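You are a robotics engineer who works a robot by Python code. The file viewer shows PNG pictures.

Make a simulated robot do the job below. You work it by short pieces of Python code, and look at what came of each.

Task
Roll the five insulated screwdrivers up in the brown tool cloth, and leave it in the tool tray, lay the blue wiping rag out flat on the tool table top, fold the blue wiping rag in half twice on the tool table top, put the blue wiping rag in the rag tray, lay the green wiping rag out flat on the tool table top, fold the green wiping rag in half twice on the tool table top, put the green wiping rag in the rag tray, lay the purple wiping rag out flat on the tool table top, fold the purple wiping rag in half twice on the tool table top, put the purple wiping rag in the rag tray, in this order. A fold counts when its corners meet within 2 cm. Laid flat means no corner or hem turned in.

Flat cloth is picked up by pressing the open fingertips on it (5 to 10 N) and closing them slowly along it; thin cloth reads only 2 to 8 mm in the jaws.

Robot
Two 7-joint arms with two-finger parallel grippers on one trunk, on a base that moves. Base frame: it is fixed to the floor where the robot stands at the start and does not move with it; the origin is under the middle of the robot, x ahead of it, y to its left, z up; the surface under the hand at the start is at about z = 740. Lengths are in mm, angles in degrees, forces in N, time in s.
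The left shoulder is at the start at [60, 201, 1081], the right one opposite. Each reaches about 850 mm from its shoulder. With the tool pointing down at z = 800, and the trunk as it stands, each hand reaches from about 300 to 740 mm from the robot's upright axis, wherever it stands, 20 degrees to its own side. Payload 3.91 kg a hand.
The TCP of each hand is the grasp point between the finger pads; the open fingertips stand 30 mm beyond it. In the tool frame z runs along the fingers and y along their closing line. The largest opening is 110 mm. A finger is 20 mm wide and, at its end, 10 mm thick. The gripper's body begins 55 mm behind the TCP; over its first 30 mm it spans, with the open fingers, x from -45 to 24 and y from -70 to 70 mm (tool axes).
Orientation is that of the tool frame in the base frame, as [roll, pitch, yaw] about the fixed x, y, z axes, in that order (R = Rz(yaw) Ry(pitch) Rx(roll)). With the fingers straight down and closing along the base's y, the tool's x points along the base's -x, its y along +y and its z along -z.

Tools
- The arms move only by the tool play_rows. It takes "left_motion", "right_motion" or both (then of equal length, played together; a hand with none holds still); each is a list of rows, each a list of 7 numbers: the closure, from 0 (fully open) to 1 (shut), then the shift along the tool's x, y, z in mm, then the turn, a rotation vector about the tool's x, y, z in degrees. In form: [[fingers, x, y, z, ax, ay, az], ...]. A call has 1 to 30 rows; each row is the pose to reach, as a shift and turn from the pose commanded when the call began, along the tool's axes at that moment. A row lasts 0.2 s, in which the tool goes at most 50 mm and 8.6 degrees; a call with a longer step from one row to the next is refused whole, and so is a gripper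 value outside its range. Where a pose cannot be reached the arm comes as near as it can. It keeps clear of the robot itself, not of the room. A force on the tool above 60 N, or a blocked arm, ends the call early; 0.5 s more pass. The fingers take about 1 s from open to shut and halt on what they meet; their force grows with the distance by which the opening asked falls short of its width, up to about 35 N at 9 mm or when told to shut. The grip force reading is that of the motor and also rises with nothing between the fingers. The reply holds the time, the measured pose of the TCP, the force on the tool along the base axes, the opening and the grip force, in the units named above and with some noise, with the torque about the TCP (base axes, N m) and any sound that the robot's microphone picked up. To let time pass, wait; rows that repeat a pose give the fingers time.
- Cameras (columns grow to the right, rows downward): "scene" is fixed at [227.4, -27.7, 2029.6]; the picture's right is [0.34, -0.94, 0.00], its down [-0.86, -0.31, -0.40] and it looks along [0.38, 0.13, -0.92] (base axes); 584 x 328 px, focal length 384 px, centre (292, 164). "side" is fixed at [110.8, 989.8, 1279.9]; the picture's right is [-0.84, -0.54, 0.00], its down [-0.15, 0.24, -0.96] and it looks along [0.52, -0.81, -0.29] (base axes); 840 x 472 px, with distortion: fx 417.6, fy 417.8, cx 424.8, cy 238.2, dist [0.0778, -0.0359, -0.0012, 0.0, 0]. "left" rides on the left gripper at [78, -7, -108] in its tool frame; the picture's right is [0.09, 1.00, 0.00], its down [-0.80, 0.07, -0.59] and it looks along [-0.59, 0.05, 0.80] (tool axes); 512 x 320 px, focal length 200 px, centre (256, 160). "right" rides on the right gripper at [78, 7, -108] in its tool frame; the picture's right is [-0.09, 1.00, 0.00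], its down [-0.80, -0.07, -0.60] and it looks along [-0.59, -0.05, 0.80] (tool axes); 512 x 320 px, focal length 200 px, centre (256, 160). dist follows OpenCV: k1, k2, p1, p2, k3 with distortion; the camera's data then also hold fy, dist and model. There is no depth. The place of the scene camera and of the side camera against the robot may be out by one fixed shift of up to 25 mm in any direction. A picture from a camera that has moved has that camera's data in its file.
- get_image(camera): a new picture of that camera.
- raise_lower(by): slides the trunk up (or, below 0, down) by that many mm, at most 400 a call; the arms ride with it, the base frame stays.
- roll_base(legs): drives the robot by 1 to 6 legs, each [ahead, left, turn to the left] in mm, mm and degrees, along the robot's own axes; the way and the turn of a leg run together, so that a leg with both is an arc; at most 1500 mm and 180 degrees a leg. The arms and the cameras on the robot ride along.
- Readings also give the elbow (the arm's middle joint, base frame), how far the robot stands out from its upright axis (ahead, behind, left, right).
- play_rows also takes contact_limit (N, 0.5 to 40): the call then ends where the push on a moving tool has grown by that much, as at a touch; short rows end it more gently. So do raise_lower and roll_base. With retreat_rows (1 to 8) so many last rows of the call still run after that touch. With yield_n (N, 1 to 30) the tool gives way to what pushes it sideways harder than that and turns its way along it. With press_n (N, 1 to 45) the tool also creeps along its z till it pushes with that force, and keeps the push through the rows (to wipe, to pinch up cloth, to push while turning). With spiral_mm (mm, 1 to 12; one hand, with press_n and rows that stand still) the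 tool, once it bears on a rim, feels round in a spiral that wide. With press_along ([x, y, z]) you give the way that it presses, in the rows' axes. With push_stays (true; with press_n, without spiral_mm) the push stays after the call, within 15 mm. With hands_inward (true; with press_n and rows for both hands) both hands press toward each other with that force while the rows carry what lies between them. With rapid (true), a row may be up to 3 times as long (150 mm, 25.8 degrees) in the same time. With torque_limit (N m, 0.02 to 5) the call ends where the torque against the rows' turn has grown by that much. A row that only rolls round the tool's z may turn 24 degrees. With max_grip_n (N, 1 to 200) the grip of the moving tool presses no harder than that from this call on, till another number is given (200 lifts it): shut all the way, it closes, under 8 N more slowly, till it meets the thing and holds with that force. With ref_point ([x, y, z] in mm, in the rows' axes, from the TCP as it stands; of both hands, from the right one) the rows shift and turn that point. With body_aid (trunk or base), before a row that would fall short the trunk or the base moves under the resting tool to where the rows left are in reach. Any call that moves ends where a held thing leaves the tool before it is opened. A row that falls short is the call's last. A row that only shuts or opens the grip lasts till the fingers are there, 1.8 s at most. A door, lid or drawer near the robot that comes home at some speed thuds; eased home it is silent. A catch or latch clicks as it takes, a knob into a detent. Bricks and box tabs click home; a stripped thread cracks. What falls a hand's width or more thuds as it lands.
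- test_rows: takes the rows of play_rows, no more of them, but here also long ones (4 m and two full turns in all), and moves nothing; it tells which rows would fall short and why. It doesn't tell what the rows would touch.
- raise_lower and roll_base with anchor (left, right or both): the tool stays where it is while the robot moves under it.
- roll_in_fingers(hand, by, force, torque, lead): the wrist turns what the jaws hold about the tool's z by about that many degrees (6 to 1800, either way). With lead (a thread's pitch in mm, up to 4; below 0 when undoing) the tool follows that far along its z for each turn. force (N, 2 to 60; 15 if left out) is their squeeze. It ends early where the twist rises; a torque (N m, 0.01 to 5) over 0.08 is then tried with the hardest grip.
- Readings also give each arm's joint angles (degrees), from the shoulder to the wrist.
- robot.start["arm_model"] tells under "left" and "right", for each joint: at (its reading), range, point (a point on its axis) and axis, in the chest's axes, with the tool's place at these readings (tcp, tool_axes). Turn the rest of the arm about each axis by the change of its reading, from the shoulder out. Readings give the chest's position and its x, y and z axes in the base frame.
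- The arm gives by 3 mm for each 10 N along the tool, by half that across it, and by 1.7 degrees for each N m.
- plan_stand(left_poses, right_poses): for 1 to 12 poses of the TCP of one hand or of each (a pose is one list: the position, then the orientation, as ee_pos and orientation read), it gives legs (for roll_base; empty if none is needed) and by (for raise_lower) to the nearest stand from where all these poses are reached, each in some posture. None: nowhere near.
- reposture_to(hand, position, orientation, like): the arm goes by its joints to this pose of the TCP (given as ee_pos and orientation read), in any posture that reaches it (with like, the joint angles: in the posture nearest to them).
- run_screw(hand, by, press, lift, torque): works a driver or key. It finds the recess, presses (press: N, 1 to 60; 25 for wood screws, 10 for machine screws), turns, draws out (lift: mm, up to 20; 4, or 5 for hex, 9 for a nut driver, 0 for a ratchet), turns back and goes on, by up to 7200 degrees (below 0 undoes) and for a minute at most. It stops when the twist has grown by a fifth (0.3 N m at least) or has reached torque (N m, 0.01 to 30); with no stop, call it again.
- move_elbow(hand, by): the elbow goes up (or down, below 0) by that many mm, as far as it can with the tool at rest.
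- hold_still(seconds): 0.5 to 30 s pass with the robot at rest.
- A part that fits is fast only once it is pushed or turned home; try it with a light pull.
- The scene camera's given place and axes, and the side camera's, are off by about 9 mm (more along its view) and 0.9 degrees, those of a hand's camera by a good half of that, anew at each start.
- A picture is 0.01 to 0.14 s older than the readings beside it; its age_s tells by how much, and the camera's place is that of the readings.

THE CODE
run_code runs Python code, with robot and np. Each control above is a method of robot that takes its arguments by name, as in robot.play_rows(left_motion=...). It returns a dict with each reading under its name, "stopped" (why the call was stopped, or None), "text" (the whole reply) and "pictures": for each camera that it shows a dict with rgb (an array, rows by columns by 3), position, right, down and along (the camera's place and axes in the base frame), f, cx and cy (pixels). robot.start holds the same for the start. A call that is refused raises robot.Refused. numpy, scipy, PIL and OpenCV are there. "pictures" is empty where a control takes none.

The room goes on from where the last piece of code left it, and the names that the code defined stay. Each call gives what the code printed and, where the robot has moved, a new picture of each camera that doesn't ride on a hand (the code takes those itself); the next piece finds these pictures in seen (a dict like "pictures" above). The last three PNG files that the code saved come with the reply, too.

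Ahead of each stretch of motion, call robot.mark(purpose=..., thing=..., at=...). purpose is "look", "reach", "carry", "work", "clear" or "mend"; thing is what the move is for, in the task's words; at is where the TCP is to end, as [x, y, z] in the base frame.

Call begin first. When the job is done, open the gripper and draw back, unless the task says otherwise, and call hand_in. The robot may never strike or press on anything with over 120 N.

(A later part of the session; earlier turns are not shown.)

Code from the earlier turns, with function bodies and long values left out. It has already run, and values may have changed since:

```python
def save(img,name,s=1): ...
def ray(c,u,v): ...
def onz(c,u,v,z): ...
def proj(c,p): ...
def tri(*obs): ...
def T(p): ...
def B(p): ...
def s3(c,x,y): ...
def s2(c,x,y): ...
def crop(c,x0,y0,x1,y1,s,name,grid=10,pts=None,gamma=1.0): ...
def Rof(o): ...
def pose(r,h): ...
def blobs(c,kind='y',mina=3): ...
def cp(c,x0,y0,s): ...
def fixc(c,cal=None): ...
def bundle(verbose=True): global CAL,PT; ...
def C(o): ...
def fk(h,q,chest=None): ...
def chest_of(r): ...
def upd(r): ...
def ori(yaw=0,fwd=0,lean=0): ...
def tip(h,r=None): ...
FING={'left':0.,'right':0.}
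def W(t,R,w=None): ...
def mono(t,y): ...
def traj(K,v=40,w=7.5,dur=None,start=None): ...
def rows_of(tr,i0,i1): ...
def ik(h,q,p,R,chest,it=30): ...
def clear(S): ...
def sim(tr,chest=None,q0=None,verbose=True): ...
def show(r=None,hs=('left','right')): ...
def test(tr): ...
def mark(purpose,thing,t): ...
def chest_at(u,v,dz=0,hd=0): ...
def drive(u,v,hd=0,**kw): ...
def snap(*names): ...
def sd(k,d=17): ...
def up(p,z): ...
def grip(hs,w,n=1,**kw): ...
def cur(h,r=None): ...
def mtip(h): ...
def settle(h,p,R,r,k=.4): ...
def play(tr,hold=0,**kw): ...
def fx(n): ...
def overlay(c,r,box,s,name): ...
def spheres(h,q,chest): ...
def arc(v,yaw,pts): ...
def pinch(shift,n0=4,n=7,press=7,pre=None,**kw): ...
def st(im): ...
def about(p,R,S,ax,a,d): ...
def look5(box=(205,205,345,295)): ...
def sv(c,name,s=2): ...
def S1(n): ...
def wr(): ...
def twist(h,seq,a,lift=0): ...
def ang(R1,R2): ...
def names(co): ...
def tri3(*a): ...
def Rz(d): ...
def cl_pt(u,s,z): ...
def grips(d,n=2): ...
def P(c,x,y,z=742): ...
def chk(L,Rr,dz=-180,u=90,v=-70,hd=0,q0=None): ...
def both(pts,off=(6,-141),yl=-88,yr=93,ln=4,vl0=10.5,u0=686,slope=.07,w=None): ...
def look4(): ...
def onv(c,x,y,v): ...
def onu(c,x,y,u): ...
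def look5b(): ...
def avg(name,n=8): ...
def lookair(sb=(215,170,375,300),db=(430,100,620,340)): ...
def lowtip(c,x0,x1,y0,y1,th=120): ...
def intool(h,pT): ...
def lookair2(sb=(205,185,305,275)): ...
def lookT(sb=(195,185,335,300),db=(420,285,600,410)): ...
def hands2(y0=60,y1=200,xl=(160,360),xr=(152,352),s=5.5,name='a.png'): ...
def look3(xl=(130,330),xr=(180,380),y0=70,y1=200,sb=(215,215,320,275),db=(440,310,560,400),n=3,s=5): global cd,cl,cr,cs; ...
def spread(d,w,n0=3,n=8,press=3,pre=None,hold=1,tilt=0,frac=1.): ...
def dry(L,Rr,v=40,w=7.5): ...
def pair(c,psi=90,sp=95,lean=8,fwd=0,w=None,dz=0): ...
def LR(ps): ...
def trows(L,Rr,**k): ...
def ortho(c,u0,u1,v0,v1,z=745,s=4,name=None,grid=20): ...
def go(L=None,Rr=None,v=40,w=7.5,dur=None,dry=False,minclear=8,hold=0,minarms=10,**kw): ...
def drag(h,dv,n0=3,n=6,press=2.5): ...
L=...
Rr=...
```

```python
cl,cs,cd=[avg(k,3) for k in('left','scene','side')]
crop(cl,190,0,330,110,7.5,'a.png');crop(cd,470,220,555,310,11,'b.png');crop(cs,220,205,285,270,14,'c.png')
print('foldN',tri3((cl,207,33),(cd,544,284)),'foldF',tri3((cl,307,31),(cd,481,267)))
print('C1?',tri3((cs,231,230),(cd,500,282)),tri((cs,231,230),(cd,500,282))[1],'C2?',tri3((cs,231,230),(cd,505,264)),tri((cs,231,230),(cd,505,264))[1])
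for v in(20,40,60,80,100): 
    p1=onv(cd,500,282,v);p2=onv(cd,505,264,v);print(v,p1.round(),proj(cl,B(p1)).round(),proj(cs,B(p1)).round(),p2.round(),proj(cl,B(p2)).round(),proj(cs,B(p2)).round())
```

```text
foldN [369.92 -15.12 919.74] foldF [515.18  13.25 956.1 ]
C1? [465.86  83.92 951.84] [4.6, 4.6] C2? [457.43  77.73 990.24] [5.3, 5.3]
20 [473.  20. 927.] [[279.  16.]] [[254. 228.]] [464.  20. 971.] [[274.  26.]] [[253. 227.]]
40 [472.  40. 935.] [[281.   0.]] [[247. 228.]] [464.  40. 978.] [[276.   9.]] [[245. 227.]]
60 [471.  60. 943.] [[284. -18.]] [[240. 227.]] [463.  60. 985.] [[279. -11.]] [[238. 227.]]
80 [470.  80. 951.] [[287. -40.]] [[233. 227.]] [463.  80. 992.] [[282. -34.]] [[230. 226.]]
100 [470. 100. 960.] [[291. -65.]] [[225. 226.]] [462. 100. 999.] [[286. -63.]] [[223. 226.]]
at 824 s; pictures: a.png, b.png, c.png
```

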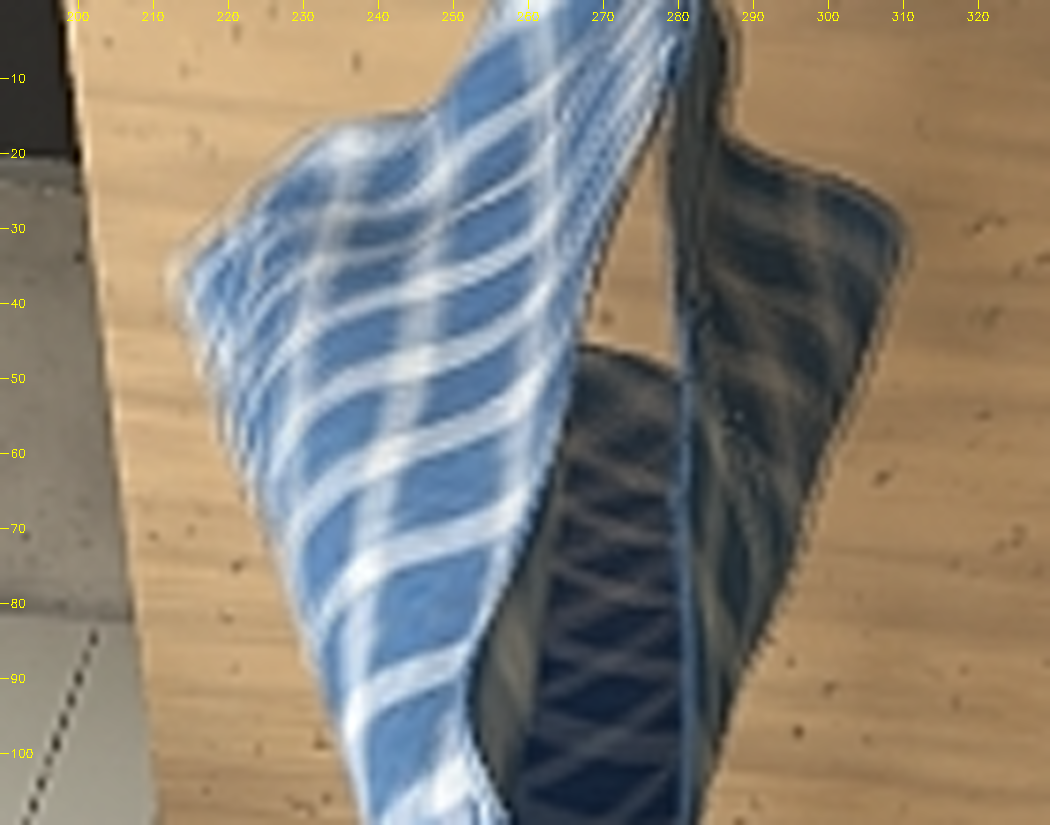

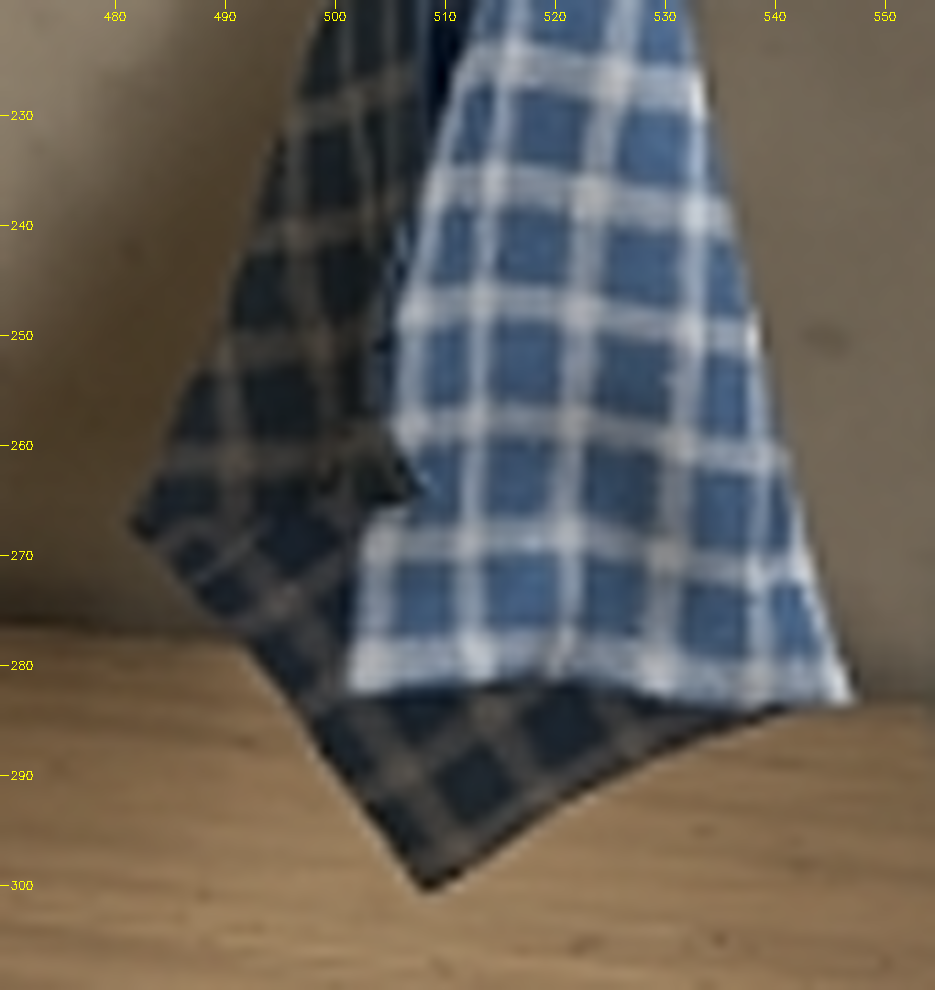

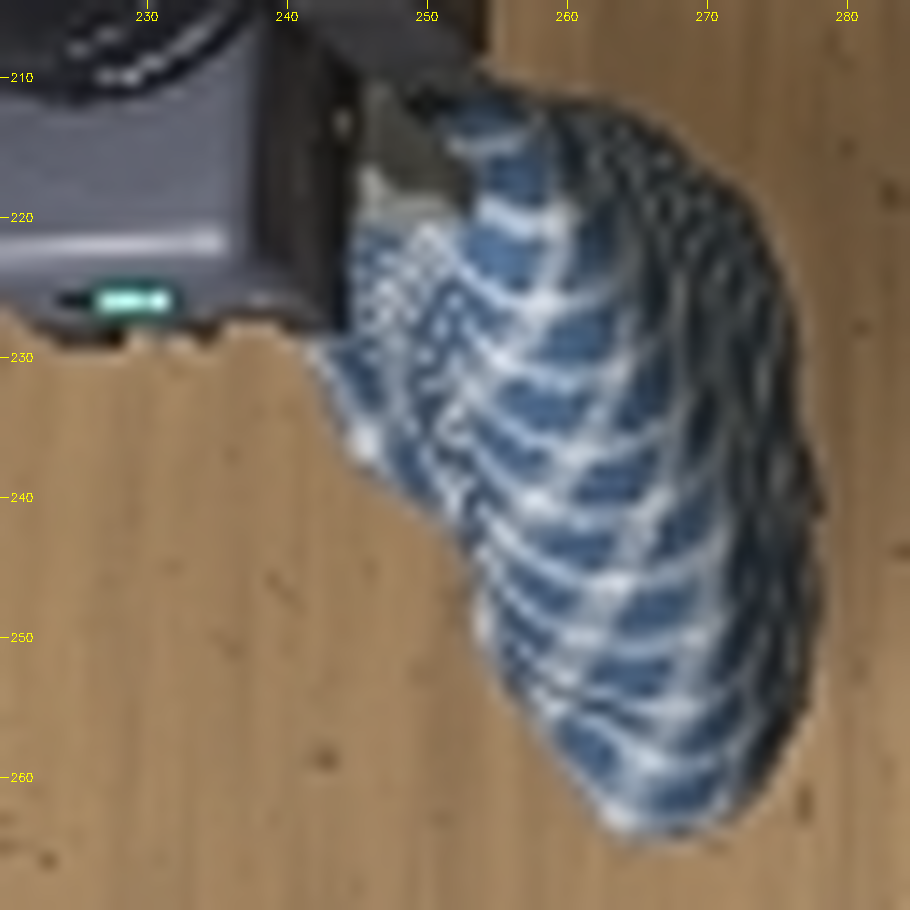

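```python
for (u,v,z,ln) in[(445,10,1170,-15),(440,0,1160,-5),(420,-10,1160,0),(420,-10,1160,8)]:
    print(u,v,z,ln)
    L=[W((u,v,z),ori(y,0,ln)) for y in(-140,-190,-230,-250,-265)]
    chk(L,None,dz=-70,u=91,v=10)
```

```text
445 10 1170 -15
 l [ 445.   10. 1170.] e0 (183, 'cam-shelf') [ -2  21  56  78 -20  94 -84]
 l [ 445.   10. 1170.] e0 (190, 'body-shelf') [   4   25   67   78  -26   96 -129]
 l [ 445.   10. 1170.] e0 (169, 'body-shelf') [   7   30   77   78  -31   98 -164]
 l [ 445.   10. 1170.] e0 (165, 'body-shelf') [   8   44   97   78  -46  108 -172]
 l [ 445.   10. 1170.] e29 (123, 'upper-shelf') [   4   56  111   78  -58  115 -172]
440 0 1160 -5
 l [ 440.    0. 1160.] e0 (164, 'body-ytray') [-12  27  54  75 -28 102 -77]
 l [ 440.    0. 1160.] e0 (176, 'cam-ytray') [  -7   31   66   75  -34  105 -123]
 l [ 440.    0. 1160.] e0 (169, 'cam-ytray') [  -4   36   75   75  -39  108 -158]
 l [ 440.    0. 1160.] e0 (166, 'body-shelf') [  -2   43   86   75  -47  113 -172]
 l [ 440.    0. 1160.] e42 (149, 'upper-shelf') [  -2   52   99   74  -55  115 -172]
420 -10 1160 0
 l [ 420.  -10. 1160.] e0 (170, 'body-ytray') [-17  29  54  74 -31 107 -72]
 l [ 420.  -10. 1160.] e0 (172, 'cam-ytray') [ -12   33   66   74  -36  110 -117]
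 l [ 420.  -10. 1160.] e0 (171, 'cam-ytray') [  -9   38   75   74  -41  113 -153]
 l [ 420.  -10. 1160.] e0 (181, 'body-shelf') [  -8   41   80   74  -44  115 -170]
 l [ 420.  -10. 1160.] e41 (173, 'upper-shelf') [  -8   49   91   74  -51  115 -172]
420 -10 1160 8
 l [ 420.  -10. 1160.] e0 (162, 'body-ytray') [-23  33  53  70 -35 115 -70]
 l [ 420.  -10. 1160.] e0 (161, 'cam-ytray') [ -22   34   55   70  -36  115 -119]
 l [ 420.  -10. 1160.] e0 (160, 'cam-ytray') [ -22   34   55   70  -36  115 -159]
 l [ 420.  -10. 1160.] e20 (175, 'cam-ytray') [ -18   38   66   70  -41  115 -172]
 l [ 420.  -10. 1160.] e64 (164, 'body-ytray') [ -15   46   80   69  -49  115 -172]
at 824 s; pictures: none, as the robot has not moved
```

```python
L=[W((440,12,1162),ori(-150,0,-13)),W((434,15,1153),ori(-205,0,-11)),W((430,17,1150),ori(-244,0,-10))]
Rr=[W((446,-165,1000),Rz(4)@ori(90,-10,79),32),W((455,-150,985),Rz(9)@ori(90,-10,80),30),W((462,-130,978),Rz(13)@ori(90,-10,80),30)]
dry(L,Rr,v=30);trows(L,Rr,v=30)
go(L,Rr,v=30);upd(robot.hold_still(seconds=2.5));show()
cl,cr,cs,cd=lookair((200,150,340,280),(440,150,600,350))
```

```text
sim left rows 24 clear (164, 'body-shelf', 24) ikerr 0.3 q [   8.   34.   83.   83.  -37.  102. -172.] elbow [ 335.  332. 1267.]
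 sim right rows 24 clear (30, 'wrist-wallR', 0) ikerr 0.0 q [  25.   32.    3.  103.   42.   91. -130.] elbow [ 317. -361. 1254.]
 arms (253, 'body/upper', 18)
every row is in reach
left tip [ 429.91   16.98 1149.26] w 2.2 g 35.3 F [-0.02  0.54 -0.3 ] q [   8.   32.   82.   83.  -35.  101. -173.] elb [ 329.  333. 1269.]
right tip [ 463.91 -130.44  978.36] w 30.5 g 0.1 F [-0.17 -0.79 -0.2 ] q [  25.   32.    4.  103.   42.   91. -130.] elb [ 320. -360. 1253.]
t 832.9 stopped None chest [  91.2     9.91 1013.1 ]
at 835 s; pictures: scene, side, a.png, b.png, c.png
```

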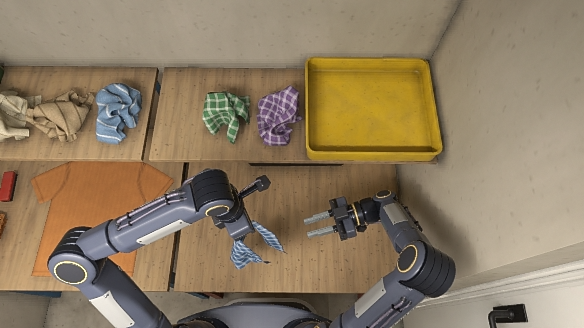

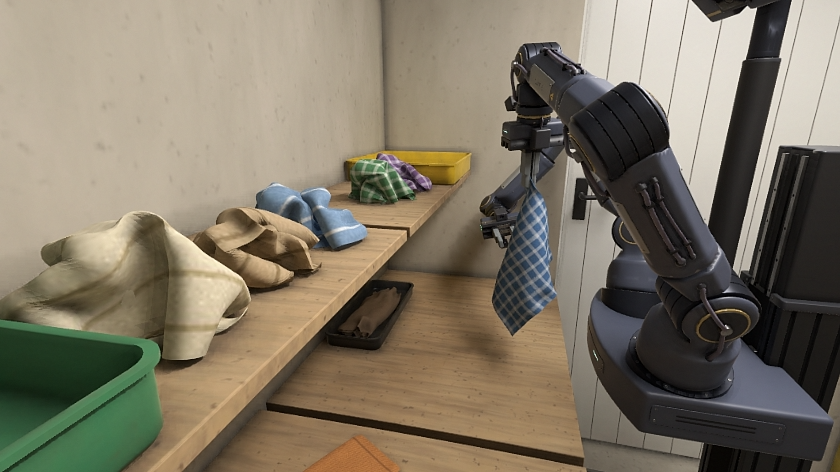

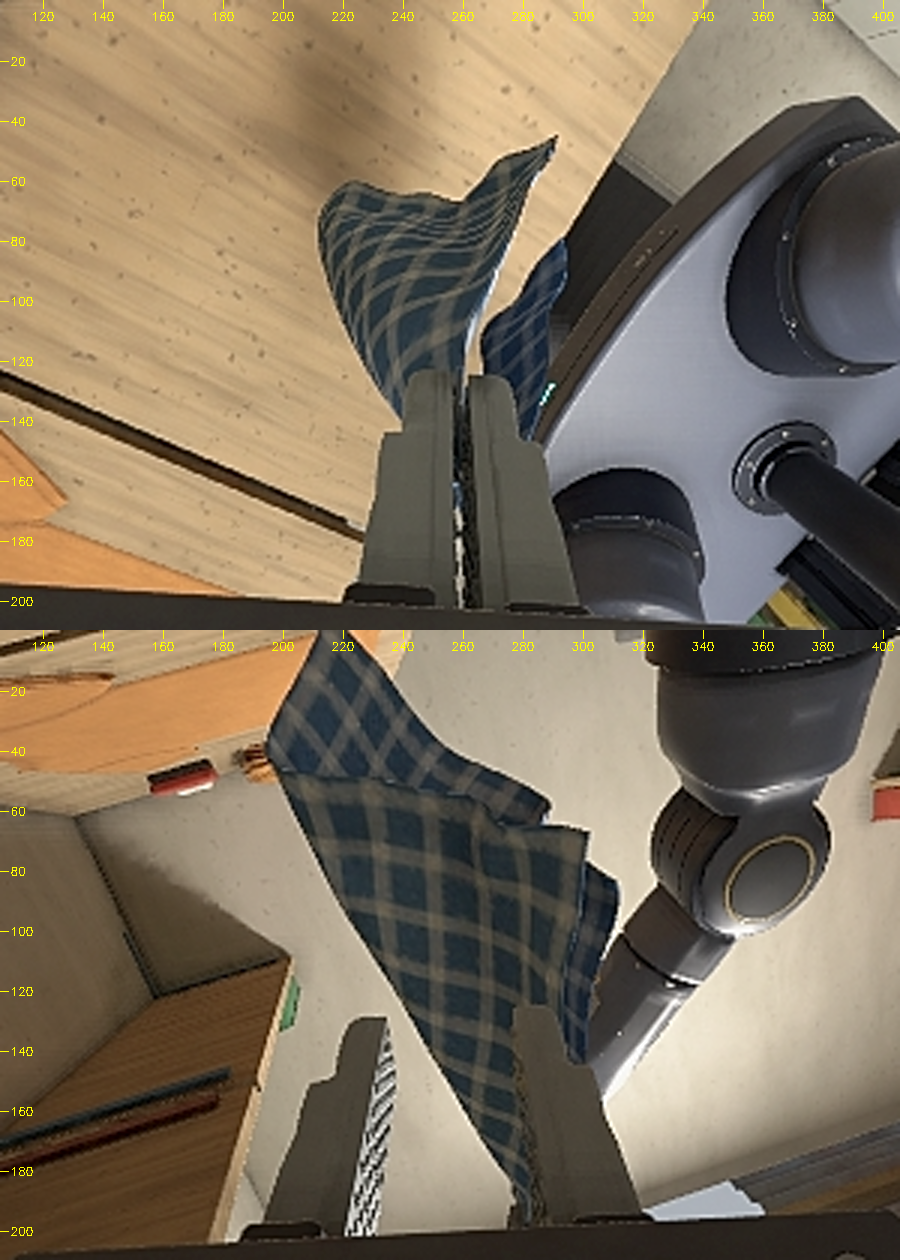

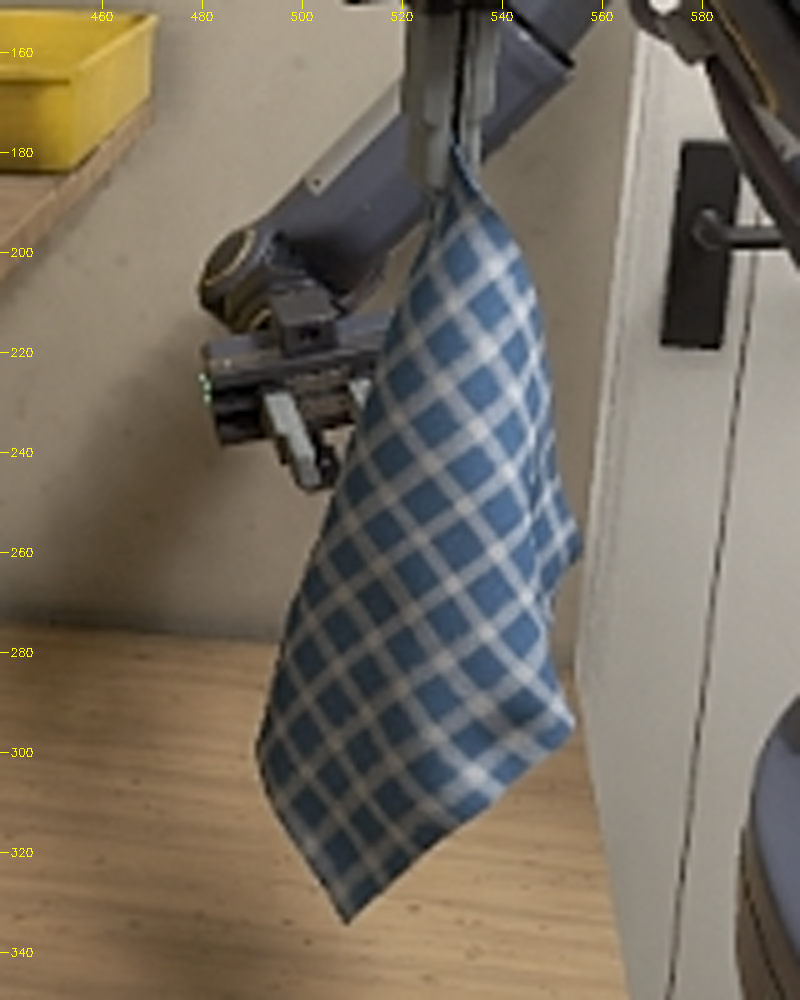

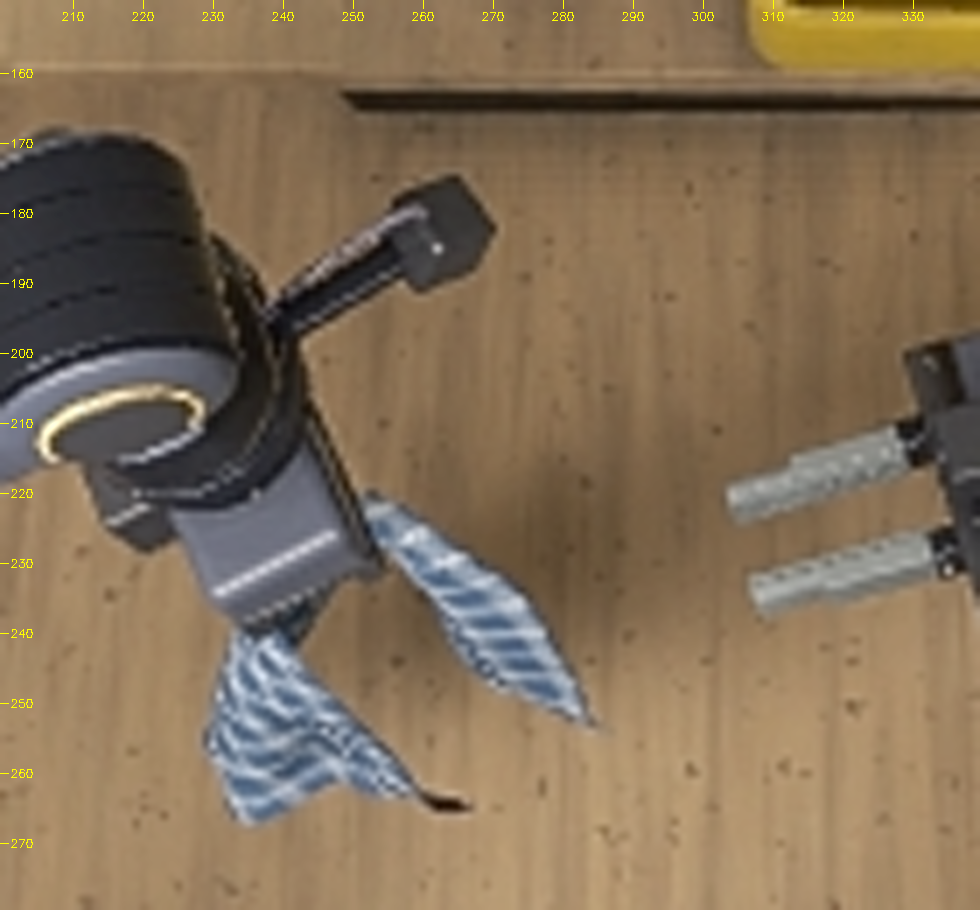

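```python
cl,cr,cs,cd=snap('left','right','scene','side')
crop(cl,230,30,320,150,8,'a.png');crop(cr,240,40,340,150,9,'b.png');crop(cs,220,210,300,275,13,'c.png')
for n,a in dict(C1=[(cl,291,45),(cr,301,67),(cs,285,253)],C2=[(cl,294,80),(cr,311,83),(cs,267,265)],C2b=[(cl,294,80),(cd,556,258)],C2c=[(cl,294,80),(cs,267,265)],C2d=[(cr,311,83),(cs,267,265)]).items():
    print(n,tri3(*a),tri(*a)[1])
```

```text
C1 [399.32 -76.03 941.06] [4.4, 4.0, 3.9]
C2 [368.2  -31.77 963.52] [10.4, 2.7, 10.2]
C2b [365.52 -38.66 971.63] [12.4, 12.4]
C2c [367.55 -31.18 942.06] [9.1, 9.1]
C2d [362.07 -23.68 967.04] [0.6, 0.6]
at 836 s; pictures: a.png, b.png, c.png
```

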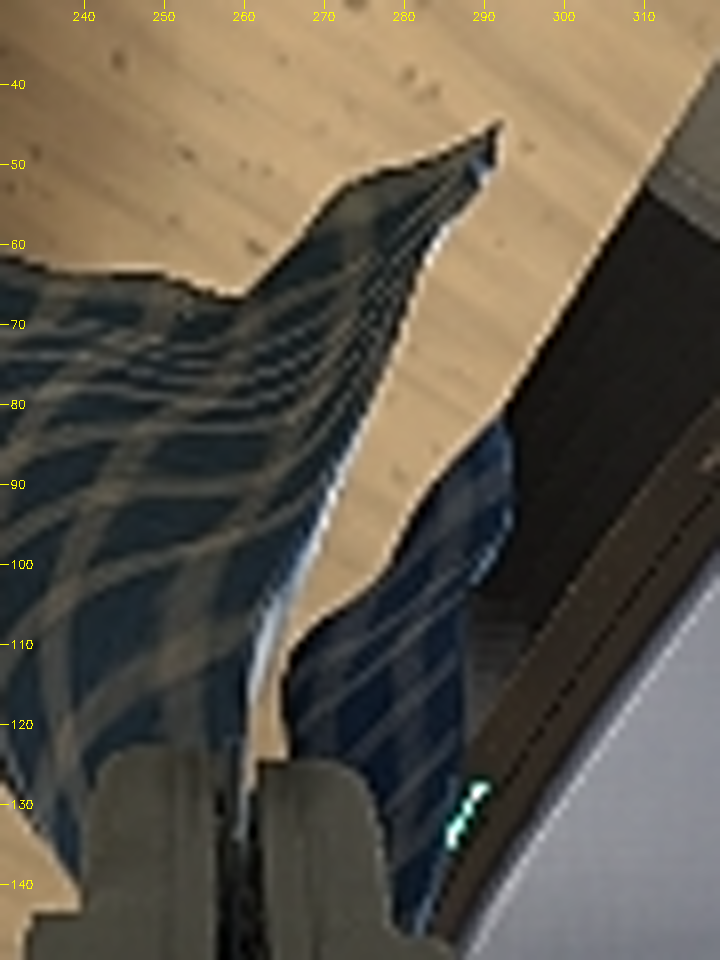

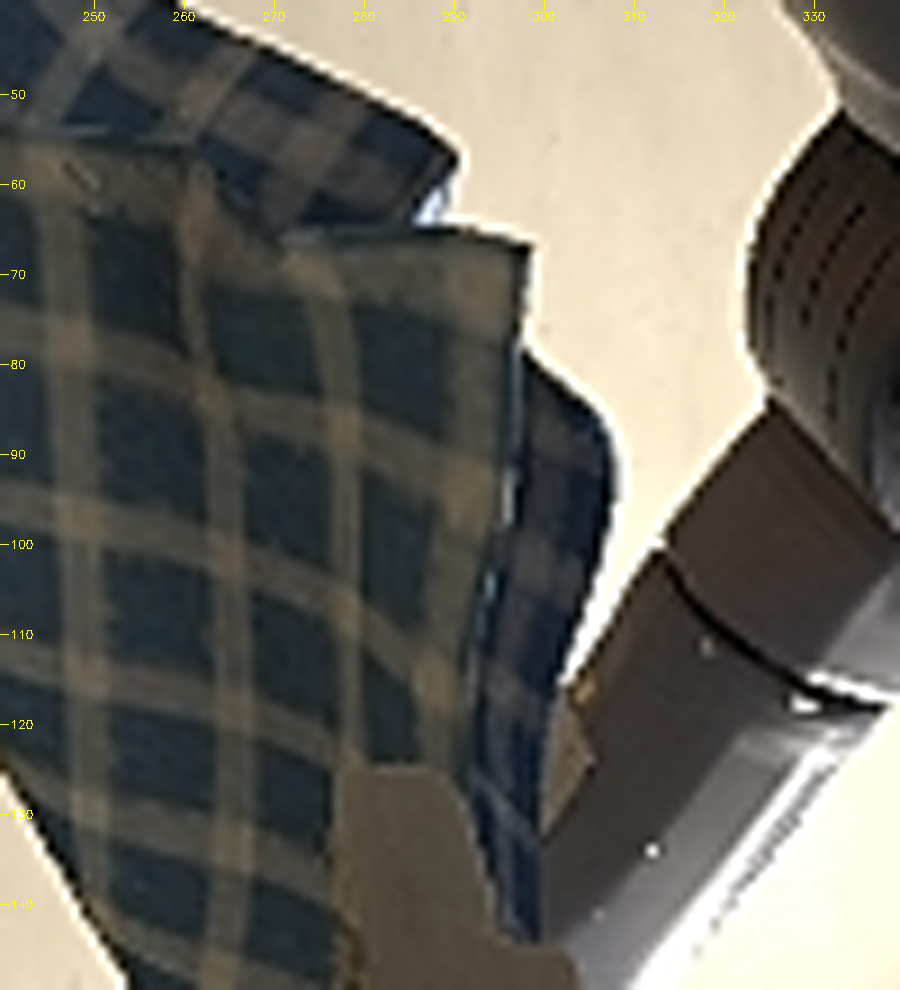

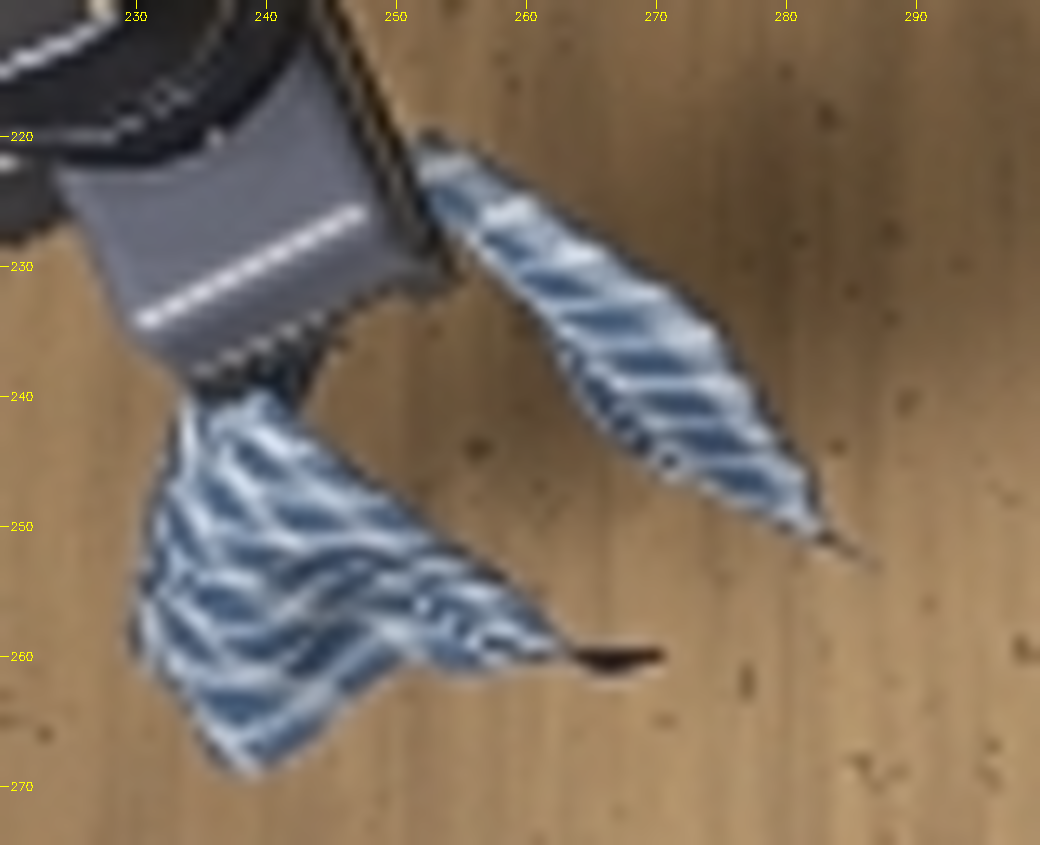

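```python
L=[W((468,14,1150),ori(-220,0,-10))]
Rr=[W((440,-125,974),Rz(5)@ori(90,-10,80),26)]
dry(L,Rr,v=12,w=4)
go(L,Rr,v=12,w=4);upd(robot.hold_still(seconds=2.0));show()
cl,cr,cs,cd=snap('left','right','scene','side')
crop(cl,200,20,340,160,6.5,'a.png');crop(cr,170,30,330,200,6,'b.png');crop(cs,220,195,325,275,10,'c.png');
```

```text
sim left rows 7 clear (147, 'body-shelf', 7) ikerr 0.3 q [   3.   34.   74.   76.  -37.  102. -155.] elbow [ 340.  317. 1271.]
 sim right rows 7 clear (48, 'upper-wallR', 3) ikerr 0.1 q [  28.   27.    2.  114.   46.   84. -135.] elbow [ 288. -362. 1270.]
 arms (260, 'body/upper', 0)
left tip [ 466.9    13.91 1150.44] w 2.2 g 35.3 F [ 0.36 -0.77 -1.4 ] q [   2.   34.   72.   76.  -36.  101. -156.] elb [ 335.  316. 1271.]
right tip [ 441.85 -124.06  974.  ] w 25.5 g 0.0 F [-0.28  0.1   0.4 ] q [  28.   27.    3.  114.   46.   84. -135.] elb [ 288. -363. 1267.]
t 839.9 stopped None chest [  91.2     9.91 1013.1 ]
at 841 s; pictures: scene, side, a.png, b.png, c.png
```

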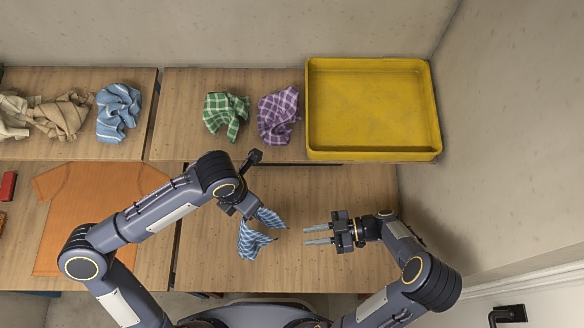

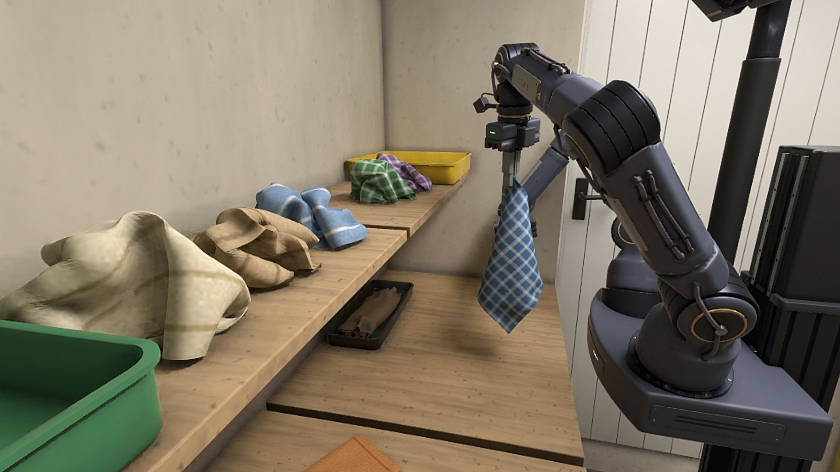

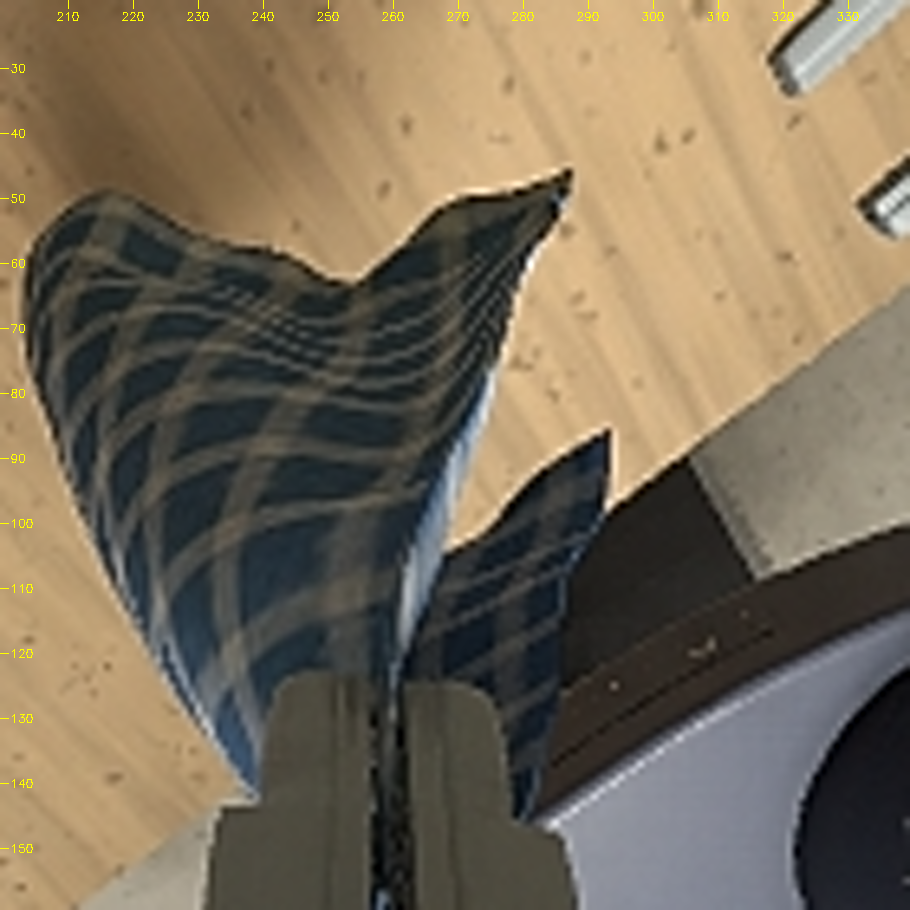

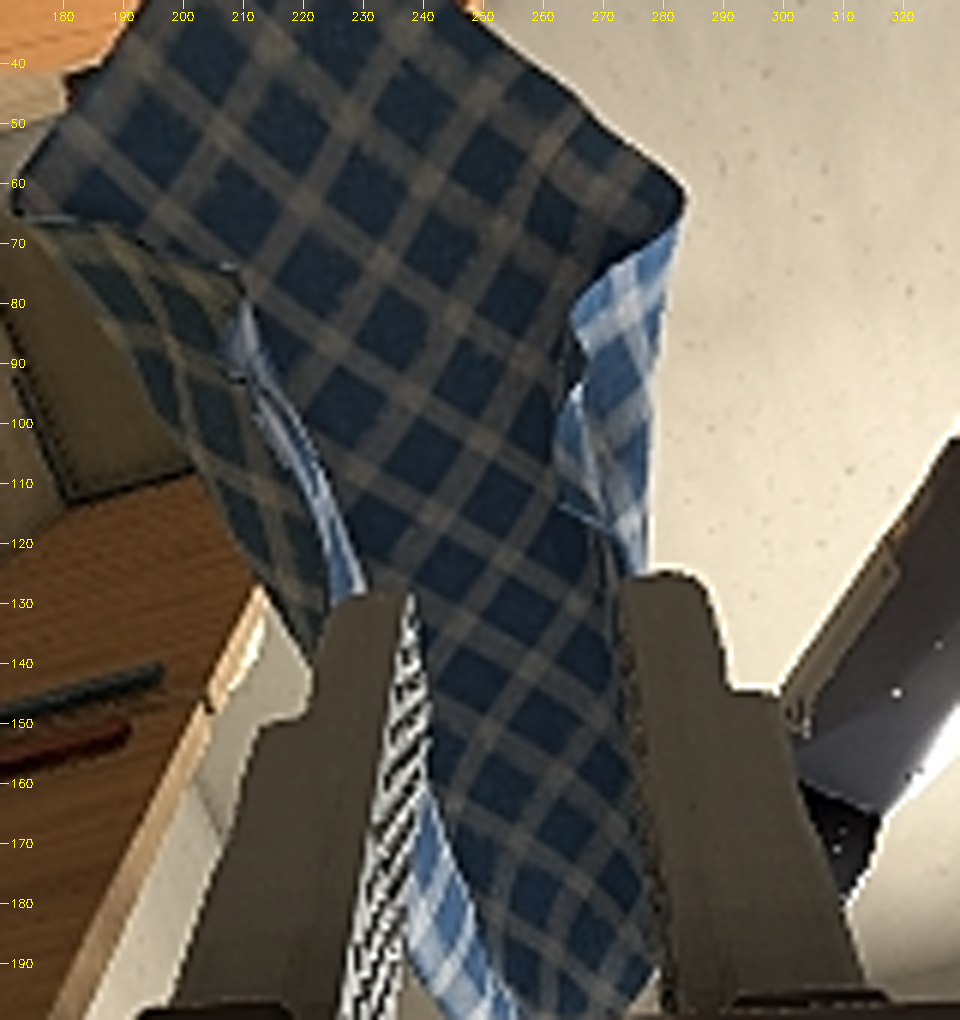

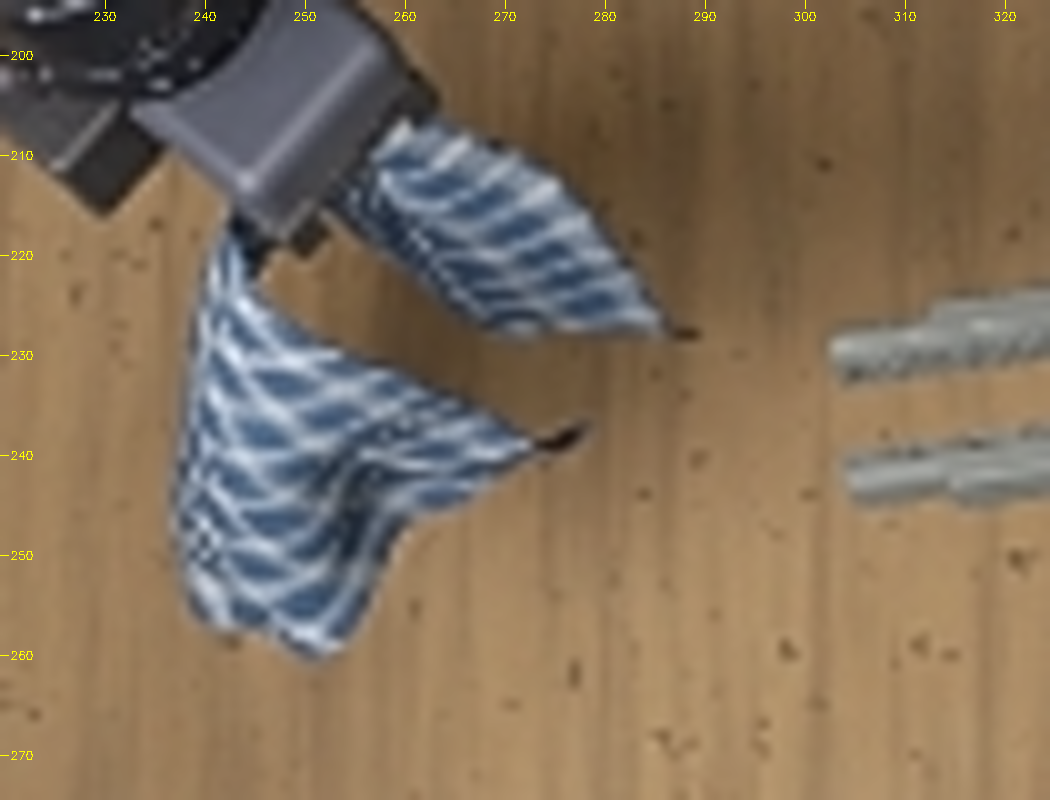

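```python
print(tri3((cl,293,86),(cr,262.5,114),(cs,279,237)),tri((cl,293,86),(cr,262.5,114),(cs,279,237))[1],tri3((cl,293,86),(cr,262.5,114)))
print('C1',tri3((cl,287.5,46),(cr,206,91),(cs,289.5,228)))
print('edge up',tri3((cl,292.5,99),(cr,271,118)),'bottom',tri3((cl,281,93),(cr,262,100)))
cl,cr,cs=snap('left','right','scene')
crop(cl,250,50,320,130,10,'a.png');crop(cr,220,60,300,150,10,'b.png');crop(cs,250,215,320,255,12,'c.png');
```

```text
[429.14 -54.6  974.39] [6.1, 4.2, 8.0] [424.61 -54.98 971.46]
C1 [470.54 -84.46 932.05]
edge up [414.02 -42.41 982.49] bottom [421.86 -35.51 959.71]
at 841 s; pictures: a.png, b.png, c.png
```

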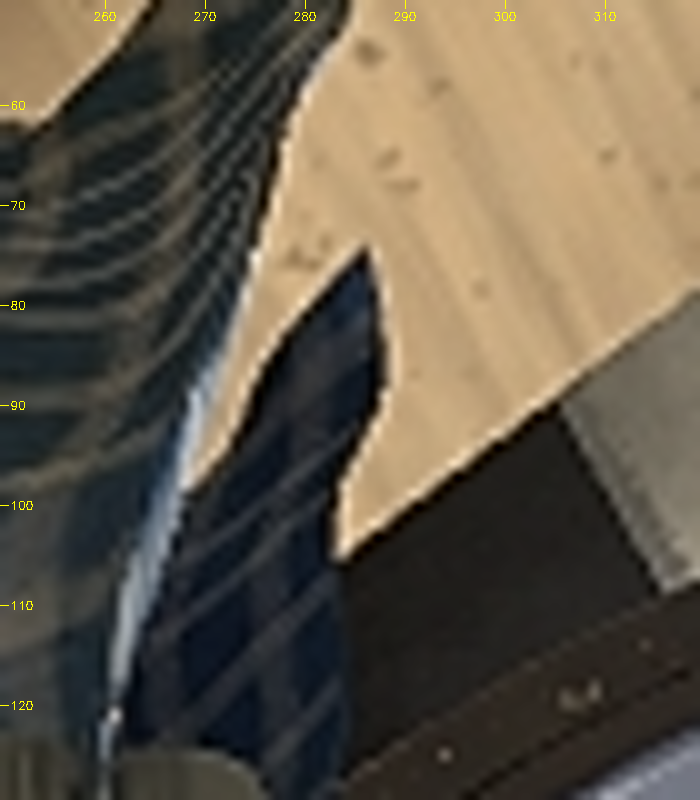

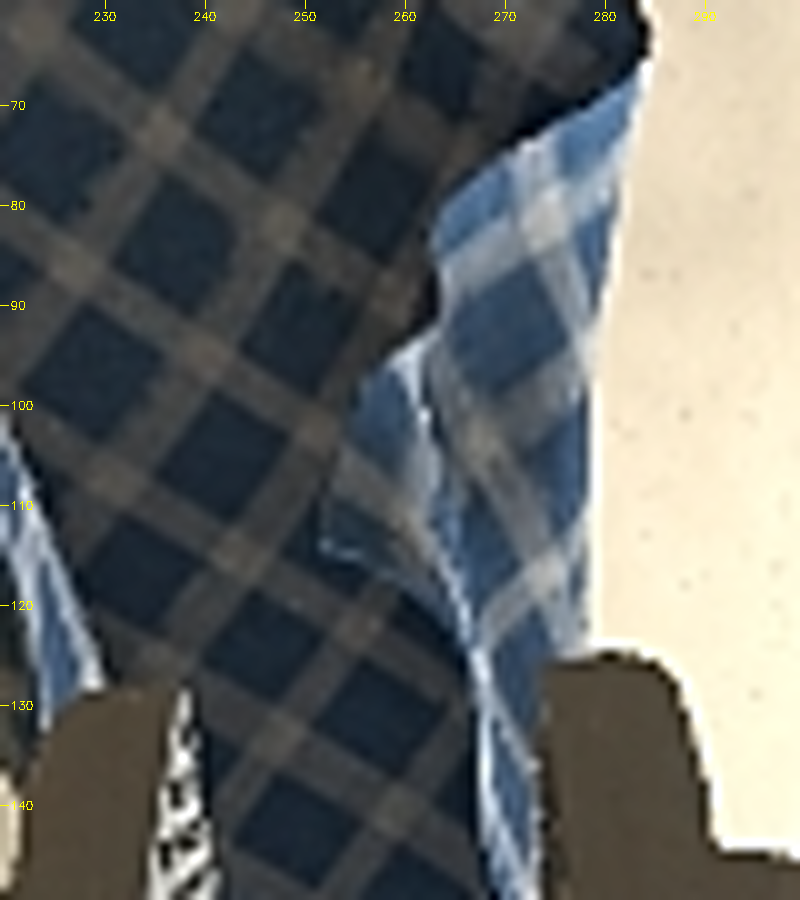

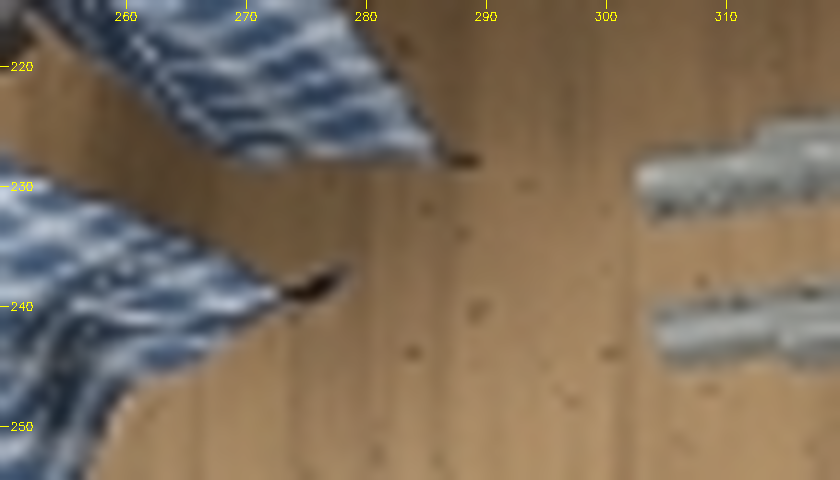

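```python
print(tri3((cl,286,74.5),(cr,251.5,114)))
mark('mend','blue wiping rag',(427,-58,977))
Rg=Rz(5)@ori(90,-10,80)
go(None,[W((430,-80,977),Rg,34),W((425,-29,972),Rg,34)],v=24,hold=1)
cr=S1('right');crop(cr,190,60,330,200,6,'a.png')
grips({'right':14},1);grips({'right':0.8},3);show()
cl,cr=S1('left'),S1('right');crop(cr,190,60,330,200,6,'b.png');crop(cl,220,30,360,150,7,'c.png');
```

```text
[439.98 -55.98 966.66]
left tip [ 466.94   14.   1150.44] w 2.2 g 35.2 F [0.1  0.28 0.  ] q [   2.   34.   72.   76.  -36.  101. -156.] elb [ 335.  316. 1271.]
right tip [424.25 -27.94 971.84] w 1.8 g 34.9 F [ 0.5  -0.39  0.5 ] q [  20.   28.    9.  124.   57.   69. -137.] elb [ 304. -348. 1270.]
t 845.7 stopped None chest [  91.13   10.04 1013.1 ]
at 846 s; pictures: scene, side, a.png, b.png, c.png
```

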